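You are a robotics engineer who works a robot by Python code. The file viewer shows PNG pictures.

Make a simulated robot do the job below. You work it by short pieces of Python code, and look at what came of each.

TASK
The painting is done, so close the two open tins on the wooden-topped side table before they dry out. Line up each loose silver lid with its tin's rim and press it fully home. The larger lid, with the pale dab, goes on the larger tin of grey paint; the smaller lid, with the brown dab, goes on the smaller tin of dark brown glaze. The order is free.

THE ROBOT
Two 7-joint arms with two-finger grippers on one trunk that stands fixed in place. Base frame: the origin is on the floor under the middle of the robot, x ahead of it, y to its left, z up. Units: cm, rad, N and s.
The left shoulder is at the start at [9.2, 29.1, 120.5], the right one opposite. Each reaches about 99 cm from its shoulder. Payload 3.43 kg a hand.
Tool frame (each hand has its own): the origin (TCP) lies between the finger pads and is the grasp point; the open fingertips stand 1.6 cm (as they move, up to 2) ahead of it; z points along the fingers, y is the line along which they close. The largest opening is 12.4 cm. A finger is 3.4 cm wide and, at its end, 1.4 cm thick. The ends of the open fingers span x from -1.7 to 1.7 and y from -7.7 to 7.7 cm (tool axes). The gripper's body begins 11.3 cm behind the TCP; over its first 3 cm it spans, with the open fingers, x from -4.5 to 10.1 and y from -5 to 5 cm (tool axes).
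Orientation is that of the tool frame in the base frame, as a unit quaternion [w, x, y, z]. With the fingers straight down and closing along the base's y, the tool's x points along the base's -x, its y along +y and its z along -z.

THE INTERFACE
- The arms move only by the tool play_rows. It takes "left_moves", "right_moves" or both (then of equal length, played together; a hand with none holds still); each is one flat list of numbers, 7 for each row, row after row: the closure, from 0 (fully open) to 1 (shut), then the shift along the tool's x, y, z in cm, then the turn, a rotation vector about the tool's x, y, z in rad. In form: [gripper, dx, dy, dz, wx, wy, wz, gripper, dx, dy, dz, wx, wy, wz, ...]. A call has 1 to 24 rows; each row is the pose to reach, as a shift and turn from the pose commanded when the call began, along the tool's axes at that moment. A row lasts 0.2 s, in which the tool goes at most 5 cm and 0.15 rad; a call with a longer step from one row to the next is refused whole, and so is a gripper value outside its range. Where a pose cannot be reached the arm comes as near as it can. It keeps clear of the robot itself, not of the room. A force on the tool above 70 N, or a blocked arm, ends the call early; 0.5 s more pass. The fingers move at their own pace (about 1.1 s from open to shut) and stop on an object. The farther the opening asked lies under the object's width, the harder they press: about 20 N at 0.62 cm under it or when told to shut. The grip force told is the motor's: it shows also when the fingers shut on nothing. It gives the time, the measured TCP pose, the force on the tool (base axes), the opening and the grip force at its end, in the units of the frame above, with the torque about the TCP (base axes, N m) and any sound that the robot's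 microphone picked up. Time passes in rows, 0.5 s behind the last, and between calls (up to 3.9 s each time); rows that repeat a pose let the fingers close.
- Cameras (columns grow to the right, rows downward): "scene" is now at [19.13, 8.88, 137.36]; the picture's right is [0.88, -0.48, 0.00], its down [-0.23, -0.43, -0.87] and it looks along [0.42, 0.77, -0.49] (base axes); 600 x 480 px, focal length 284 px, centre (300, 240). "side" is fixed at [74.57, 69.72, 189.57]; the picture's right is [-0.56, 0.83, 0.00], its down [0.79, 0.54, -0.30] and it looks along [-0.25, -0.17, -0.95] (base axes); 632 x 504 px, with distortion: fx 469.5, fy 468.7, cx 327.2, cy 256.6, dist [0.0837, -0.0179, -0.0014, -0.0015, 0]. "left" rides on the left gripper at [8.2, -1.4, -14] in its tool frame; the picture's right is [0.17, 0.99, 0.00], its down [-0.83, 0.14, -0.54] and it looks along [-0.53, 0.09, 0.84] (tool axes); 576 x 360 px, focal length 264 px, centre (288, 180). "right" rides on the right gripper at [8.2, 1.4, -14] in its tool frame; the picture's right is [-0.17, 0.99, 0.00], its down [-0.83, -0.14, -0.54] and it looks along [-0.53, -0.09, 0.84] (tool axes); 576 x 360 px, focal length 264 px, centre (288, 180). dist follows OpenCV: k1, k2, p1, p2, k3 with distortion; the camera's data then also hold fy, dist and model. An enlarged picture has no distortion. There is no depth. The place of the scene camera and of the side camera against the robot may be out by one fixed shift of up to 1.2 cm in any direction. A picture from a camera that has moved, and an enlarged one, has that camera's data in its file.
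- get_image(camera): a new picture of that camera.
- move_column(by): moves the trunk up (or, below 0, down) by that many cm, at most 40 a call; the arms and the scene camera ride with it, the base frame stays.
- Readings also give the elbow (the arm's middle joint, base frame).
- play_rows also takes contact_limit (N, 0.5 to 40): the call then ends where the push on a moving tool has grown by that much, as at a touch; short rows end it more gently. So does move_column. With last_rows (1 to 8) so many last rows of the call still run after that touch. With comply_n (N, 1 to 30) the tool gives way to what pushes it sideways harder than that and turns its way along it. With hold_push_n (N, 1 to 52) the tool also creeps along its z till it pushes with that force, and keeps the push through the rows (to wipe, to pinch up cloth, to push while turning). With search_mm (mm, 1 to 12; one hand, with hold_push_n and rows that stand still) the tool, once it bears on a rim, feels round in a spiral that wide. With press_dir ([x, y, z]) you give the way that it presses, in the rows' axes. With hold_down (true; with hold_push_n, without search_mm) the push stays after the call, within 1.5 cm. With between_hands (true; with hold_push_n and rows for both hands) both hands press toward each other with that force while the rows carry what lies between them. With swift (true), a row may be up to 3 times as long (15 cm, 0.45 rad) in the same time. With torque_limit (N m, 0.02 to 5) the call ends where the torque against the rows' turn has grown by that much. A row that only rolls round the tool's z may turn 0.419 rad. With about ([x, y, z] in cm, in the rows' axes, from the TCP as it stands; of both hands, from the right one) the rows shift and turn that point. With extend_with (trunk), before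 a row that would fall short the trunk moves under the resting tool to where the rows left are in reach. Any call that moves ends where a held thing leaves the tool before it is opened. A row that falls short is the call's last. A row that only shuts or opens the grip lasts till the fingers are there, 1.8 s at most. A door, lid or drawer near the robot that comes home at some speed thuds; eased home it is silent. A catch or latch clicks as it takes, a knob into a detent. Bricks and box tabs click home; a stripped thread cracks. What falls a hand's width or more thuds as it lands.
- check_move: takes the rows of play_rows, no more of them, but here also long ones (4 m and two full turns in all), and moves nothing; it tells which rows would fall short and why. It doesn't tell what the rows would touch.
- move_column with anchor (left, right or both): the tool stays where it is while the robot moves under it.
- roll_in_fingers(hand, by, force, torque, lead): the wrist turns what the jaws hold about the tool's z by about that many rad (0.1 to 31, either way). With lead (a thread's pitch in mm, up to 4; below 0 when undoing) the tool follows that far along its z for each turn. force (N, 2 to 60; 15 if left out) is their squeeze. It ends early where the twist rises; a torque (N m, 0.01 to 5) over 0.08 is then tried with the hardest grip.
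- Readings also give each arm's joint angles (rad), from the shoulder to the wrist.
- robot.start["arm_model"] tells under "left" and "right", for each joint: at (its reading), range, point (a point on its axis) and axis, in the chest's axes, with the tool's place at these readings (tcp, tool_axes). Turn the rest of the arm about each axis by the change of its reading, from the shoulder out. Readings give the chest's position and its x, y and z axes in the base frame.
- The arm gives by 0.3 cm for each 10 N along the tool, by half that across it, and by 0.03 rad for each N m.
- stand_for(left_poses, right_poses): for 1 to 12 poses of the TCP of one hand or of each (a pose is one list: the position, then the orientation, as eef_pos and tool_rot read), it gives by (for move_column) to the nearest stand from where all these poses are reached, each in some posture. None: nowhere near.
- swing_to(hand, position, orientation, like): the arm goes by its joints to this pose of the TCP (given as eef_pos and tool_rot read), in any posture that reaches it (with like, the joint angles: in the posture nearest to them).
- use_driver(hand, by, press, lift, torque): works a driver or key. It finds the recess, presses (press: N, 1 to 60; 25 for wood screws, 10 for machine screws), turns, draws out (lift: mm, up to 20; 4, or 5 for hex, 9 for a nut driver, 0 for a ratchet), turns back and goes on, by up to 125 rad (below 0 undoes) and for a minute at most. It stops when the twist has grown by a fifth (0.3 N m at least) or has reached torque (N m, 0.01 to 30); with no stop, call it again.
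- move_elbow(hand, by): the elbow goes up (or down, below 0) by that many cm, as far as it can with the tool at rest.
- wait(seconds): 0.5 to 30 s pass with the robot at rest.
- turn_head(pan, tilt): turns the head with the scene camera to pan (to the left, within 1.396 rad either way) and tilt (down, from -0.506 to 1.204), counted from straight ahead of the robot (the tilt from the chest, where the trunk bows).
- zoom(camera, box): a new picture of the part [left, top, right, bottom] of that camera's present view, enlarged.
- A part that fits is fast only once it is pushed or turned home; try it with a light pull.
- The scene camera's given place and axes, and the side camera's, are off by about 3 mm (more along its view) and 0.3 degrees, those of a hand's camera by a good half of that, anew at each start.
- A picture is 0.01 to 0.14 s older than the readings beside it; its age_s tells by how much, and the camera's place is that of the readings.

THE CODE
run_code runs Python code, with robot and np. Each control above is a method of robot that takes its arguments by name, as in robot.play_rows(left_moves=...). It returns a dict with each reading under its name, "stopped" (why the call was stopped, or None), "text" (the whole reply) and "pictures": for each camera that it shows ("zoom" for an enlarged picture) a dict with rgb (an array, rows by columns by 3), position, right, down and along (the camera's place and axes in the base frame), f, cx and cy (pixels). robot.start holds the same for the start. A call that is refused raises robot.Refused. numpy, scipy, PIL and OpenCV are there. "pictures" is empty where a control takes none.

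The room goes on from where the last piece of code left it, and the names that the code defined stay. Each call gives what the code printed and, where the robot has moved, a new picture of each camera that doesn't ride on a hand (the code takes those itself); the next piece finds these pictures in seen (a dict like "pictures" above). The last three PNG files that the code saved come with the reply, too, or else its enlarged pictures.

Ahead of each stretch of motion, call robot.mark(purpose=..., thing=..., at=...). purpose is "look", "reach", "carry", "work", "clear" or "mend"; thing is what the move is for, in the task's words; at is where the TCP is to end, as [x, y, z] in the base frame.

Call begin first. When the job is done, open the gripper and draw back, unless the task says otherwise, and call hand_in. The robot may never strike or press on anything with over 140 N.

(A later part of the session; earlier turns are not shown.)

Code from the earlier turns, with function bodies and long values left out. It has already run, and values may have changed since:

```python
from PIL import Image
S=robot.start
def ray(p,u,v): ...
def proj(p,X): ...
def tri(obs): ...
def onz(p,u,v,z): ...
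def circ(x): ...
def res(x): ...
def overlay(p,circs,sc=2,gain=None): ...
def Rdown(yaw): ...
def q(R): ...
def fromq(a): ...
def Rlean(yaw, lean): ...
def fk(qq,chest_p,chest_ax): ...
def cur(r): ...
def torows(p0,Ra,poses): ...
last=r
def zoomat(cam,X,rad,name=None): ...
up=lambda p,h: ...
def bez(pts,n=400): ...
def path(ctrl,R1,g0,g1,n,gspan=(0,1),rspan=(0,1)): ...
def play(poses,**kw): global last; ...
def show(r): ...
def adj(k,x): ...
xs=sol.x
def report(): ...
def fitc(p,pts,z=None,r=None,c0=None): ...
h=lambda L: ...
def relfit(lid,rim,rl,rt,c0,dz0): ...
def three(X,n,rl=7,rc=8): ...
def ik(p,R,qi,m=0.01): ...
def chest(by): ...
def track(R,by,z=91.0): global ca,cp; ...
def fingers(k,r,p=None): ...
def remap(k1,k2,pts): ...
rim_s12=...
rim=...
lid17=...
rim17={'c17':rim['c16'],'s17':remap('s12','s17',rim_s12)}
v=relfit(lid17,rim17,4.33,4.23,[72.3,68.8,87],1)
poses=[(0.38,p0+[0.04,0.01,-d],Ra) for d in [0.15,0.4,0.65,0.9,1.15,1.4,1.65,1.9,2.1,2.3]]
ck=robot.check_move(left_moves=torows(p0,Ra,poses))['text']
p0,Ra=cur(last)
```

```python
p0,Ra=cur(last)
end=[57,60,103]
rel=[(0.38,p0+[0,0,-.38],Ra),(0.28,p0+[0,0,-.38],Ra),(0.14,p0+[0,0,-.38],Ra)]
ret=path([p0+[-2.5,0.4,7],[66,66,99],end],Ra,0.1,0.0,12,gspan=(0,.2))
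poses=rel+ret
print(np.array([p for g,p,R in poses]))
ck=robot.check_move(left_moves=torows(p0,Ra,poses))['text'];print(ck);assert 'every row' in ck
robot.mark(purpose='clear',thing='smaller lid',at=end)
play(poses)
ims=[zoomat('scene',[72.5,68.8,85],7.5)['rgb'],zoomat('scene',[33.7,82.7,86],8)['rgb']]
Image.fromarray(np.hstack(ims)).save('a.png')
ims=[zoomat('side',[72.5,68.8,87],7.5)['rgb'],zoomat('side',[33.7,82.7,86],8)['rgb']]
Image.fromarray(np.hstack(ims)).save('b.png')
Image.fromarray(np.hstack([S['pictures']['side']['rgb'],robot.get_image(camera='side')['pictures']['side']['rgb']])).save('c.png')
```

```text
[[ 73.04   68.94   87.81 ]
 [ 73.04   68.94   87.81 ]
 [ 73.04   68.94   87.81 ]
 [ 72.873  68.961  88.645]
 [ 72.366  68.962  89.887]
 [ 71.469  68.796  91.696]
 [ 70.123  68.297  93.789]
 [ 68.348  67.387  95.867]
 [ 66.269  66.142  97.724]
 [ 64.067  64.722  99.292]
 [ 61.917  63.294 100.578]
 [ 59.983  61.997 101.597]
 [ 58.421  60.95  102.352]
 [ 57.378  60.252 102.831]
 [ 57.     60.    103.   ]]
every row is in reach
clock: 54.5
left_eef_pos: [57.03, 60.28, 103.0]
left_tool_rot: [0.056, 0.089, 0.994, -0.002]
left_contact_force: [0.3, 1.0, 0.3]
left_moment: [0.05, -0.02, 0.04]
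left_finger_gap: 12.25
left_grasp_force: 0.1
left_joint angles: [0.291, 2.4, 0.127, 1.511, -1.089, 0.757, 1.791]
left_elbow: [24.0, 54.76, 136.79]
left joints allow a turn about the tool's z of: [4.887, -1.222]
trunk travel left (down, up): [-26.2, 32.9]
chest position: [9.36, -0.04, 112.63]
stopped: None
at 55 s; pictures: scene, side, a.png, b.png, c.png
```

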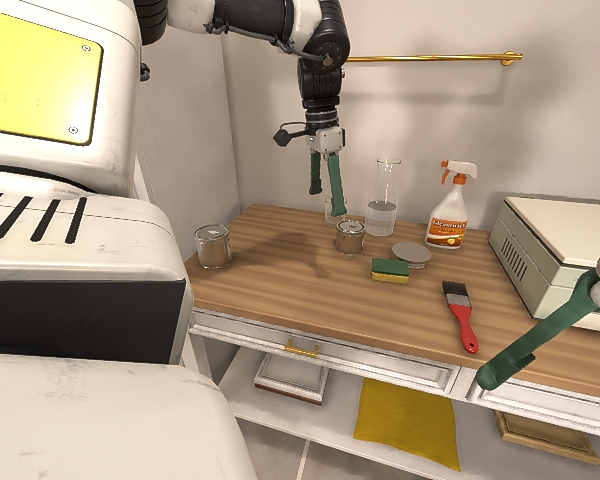

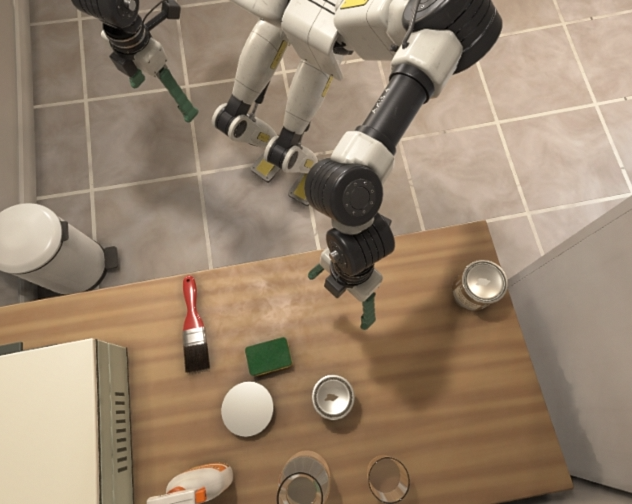

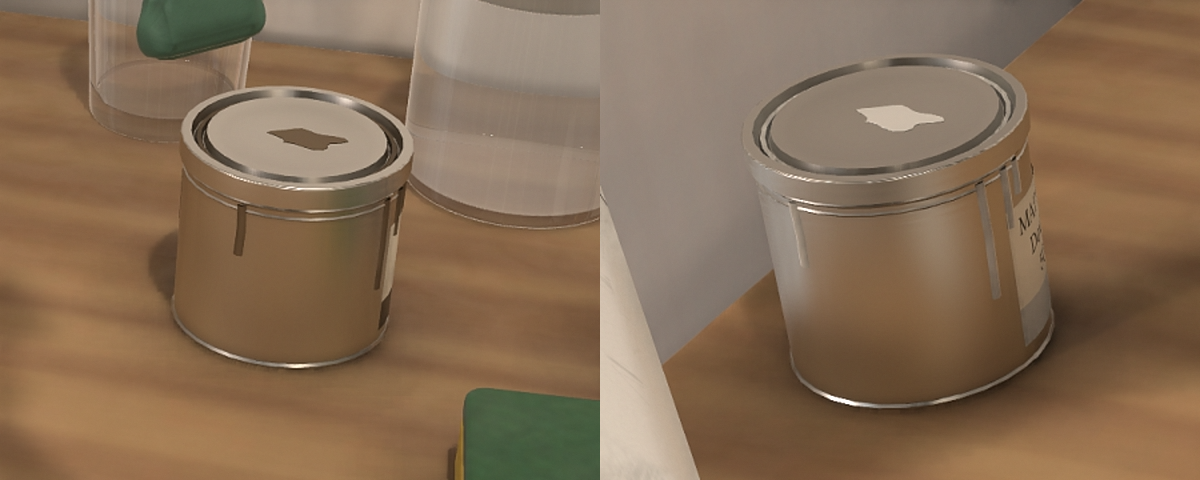

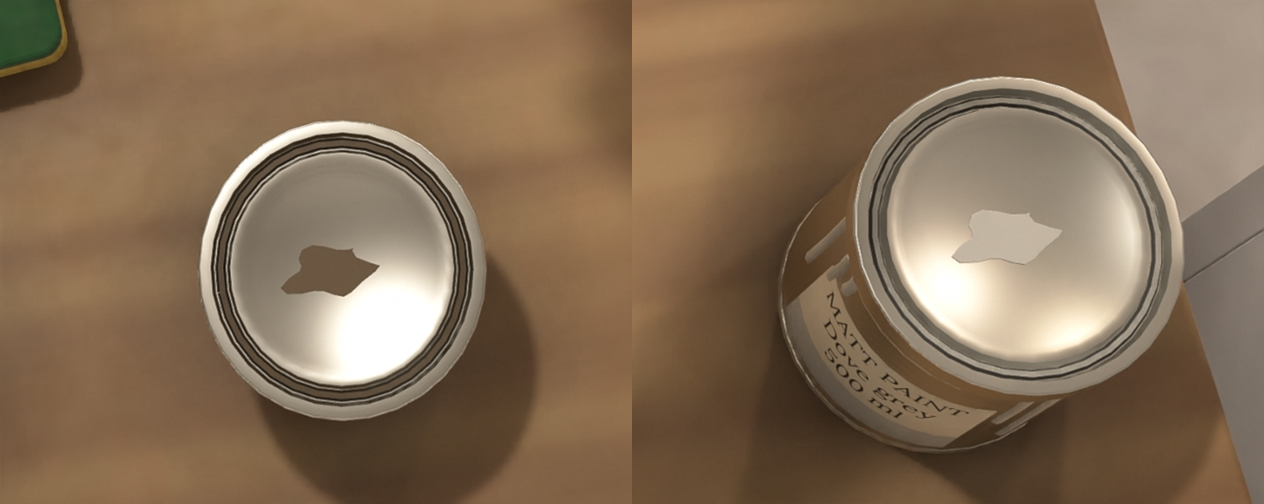

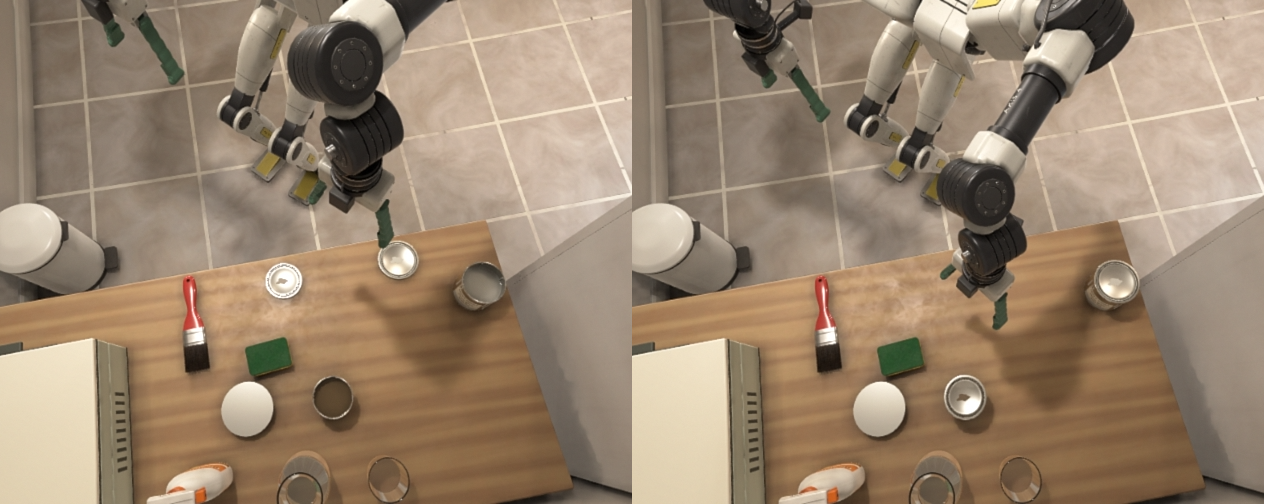

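Request:
hand_in()

```text
Handed in.
```

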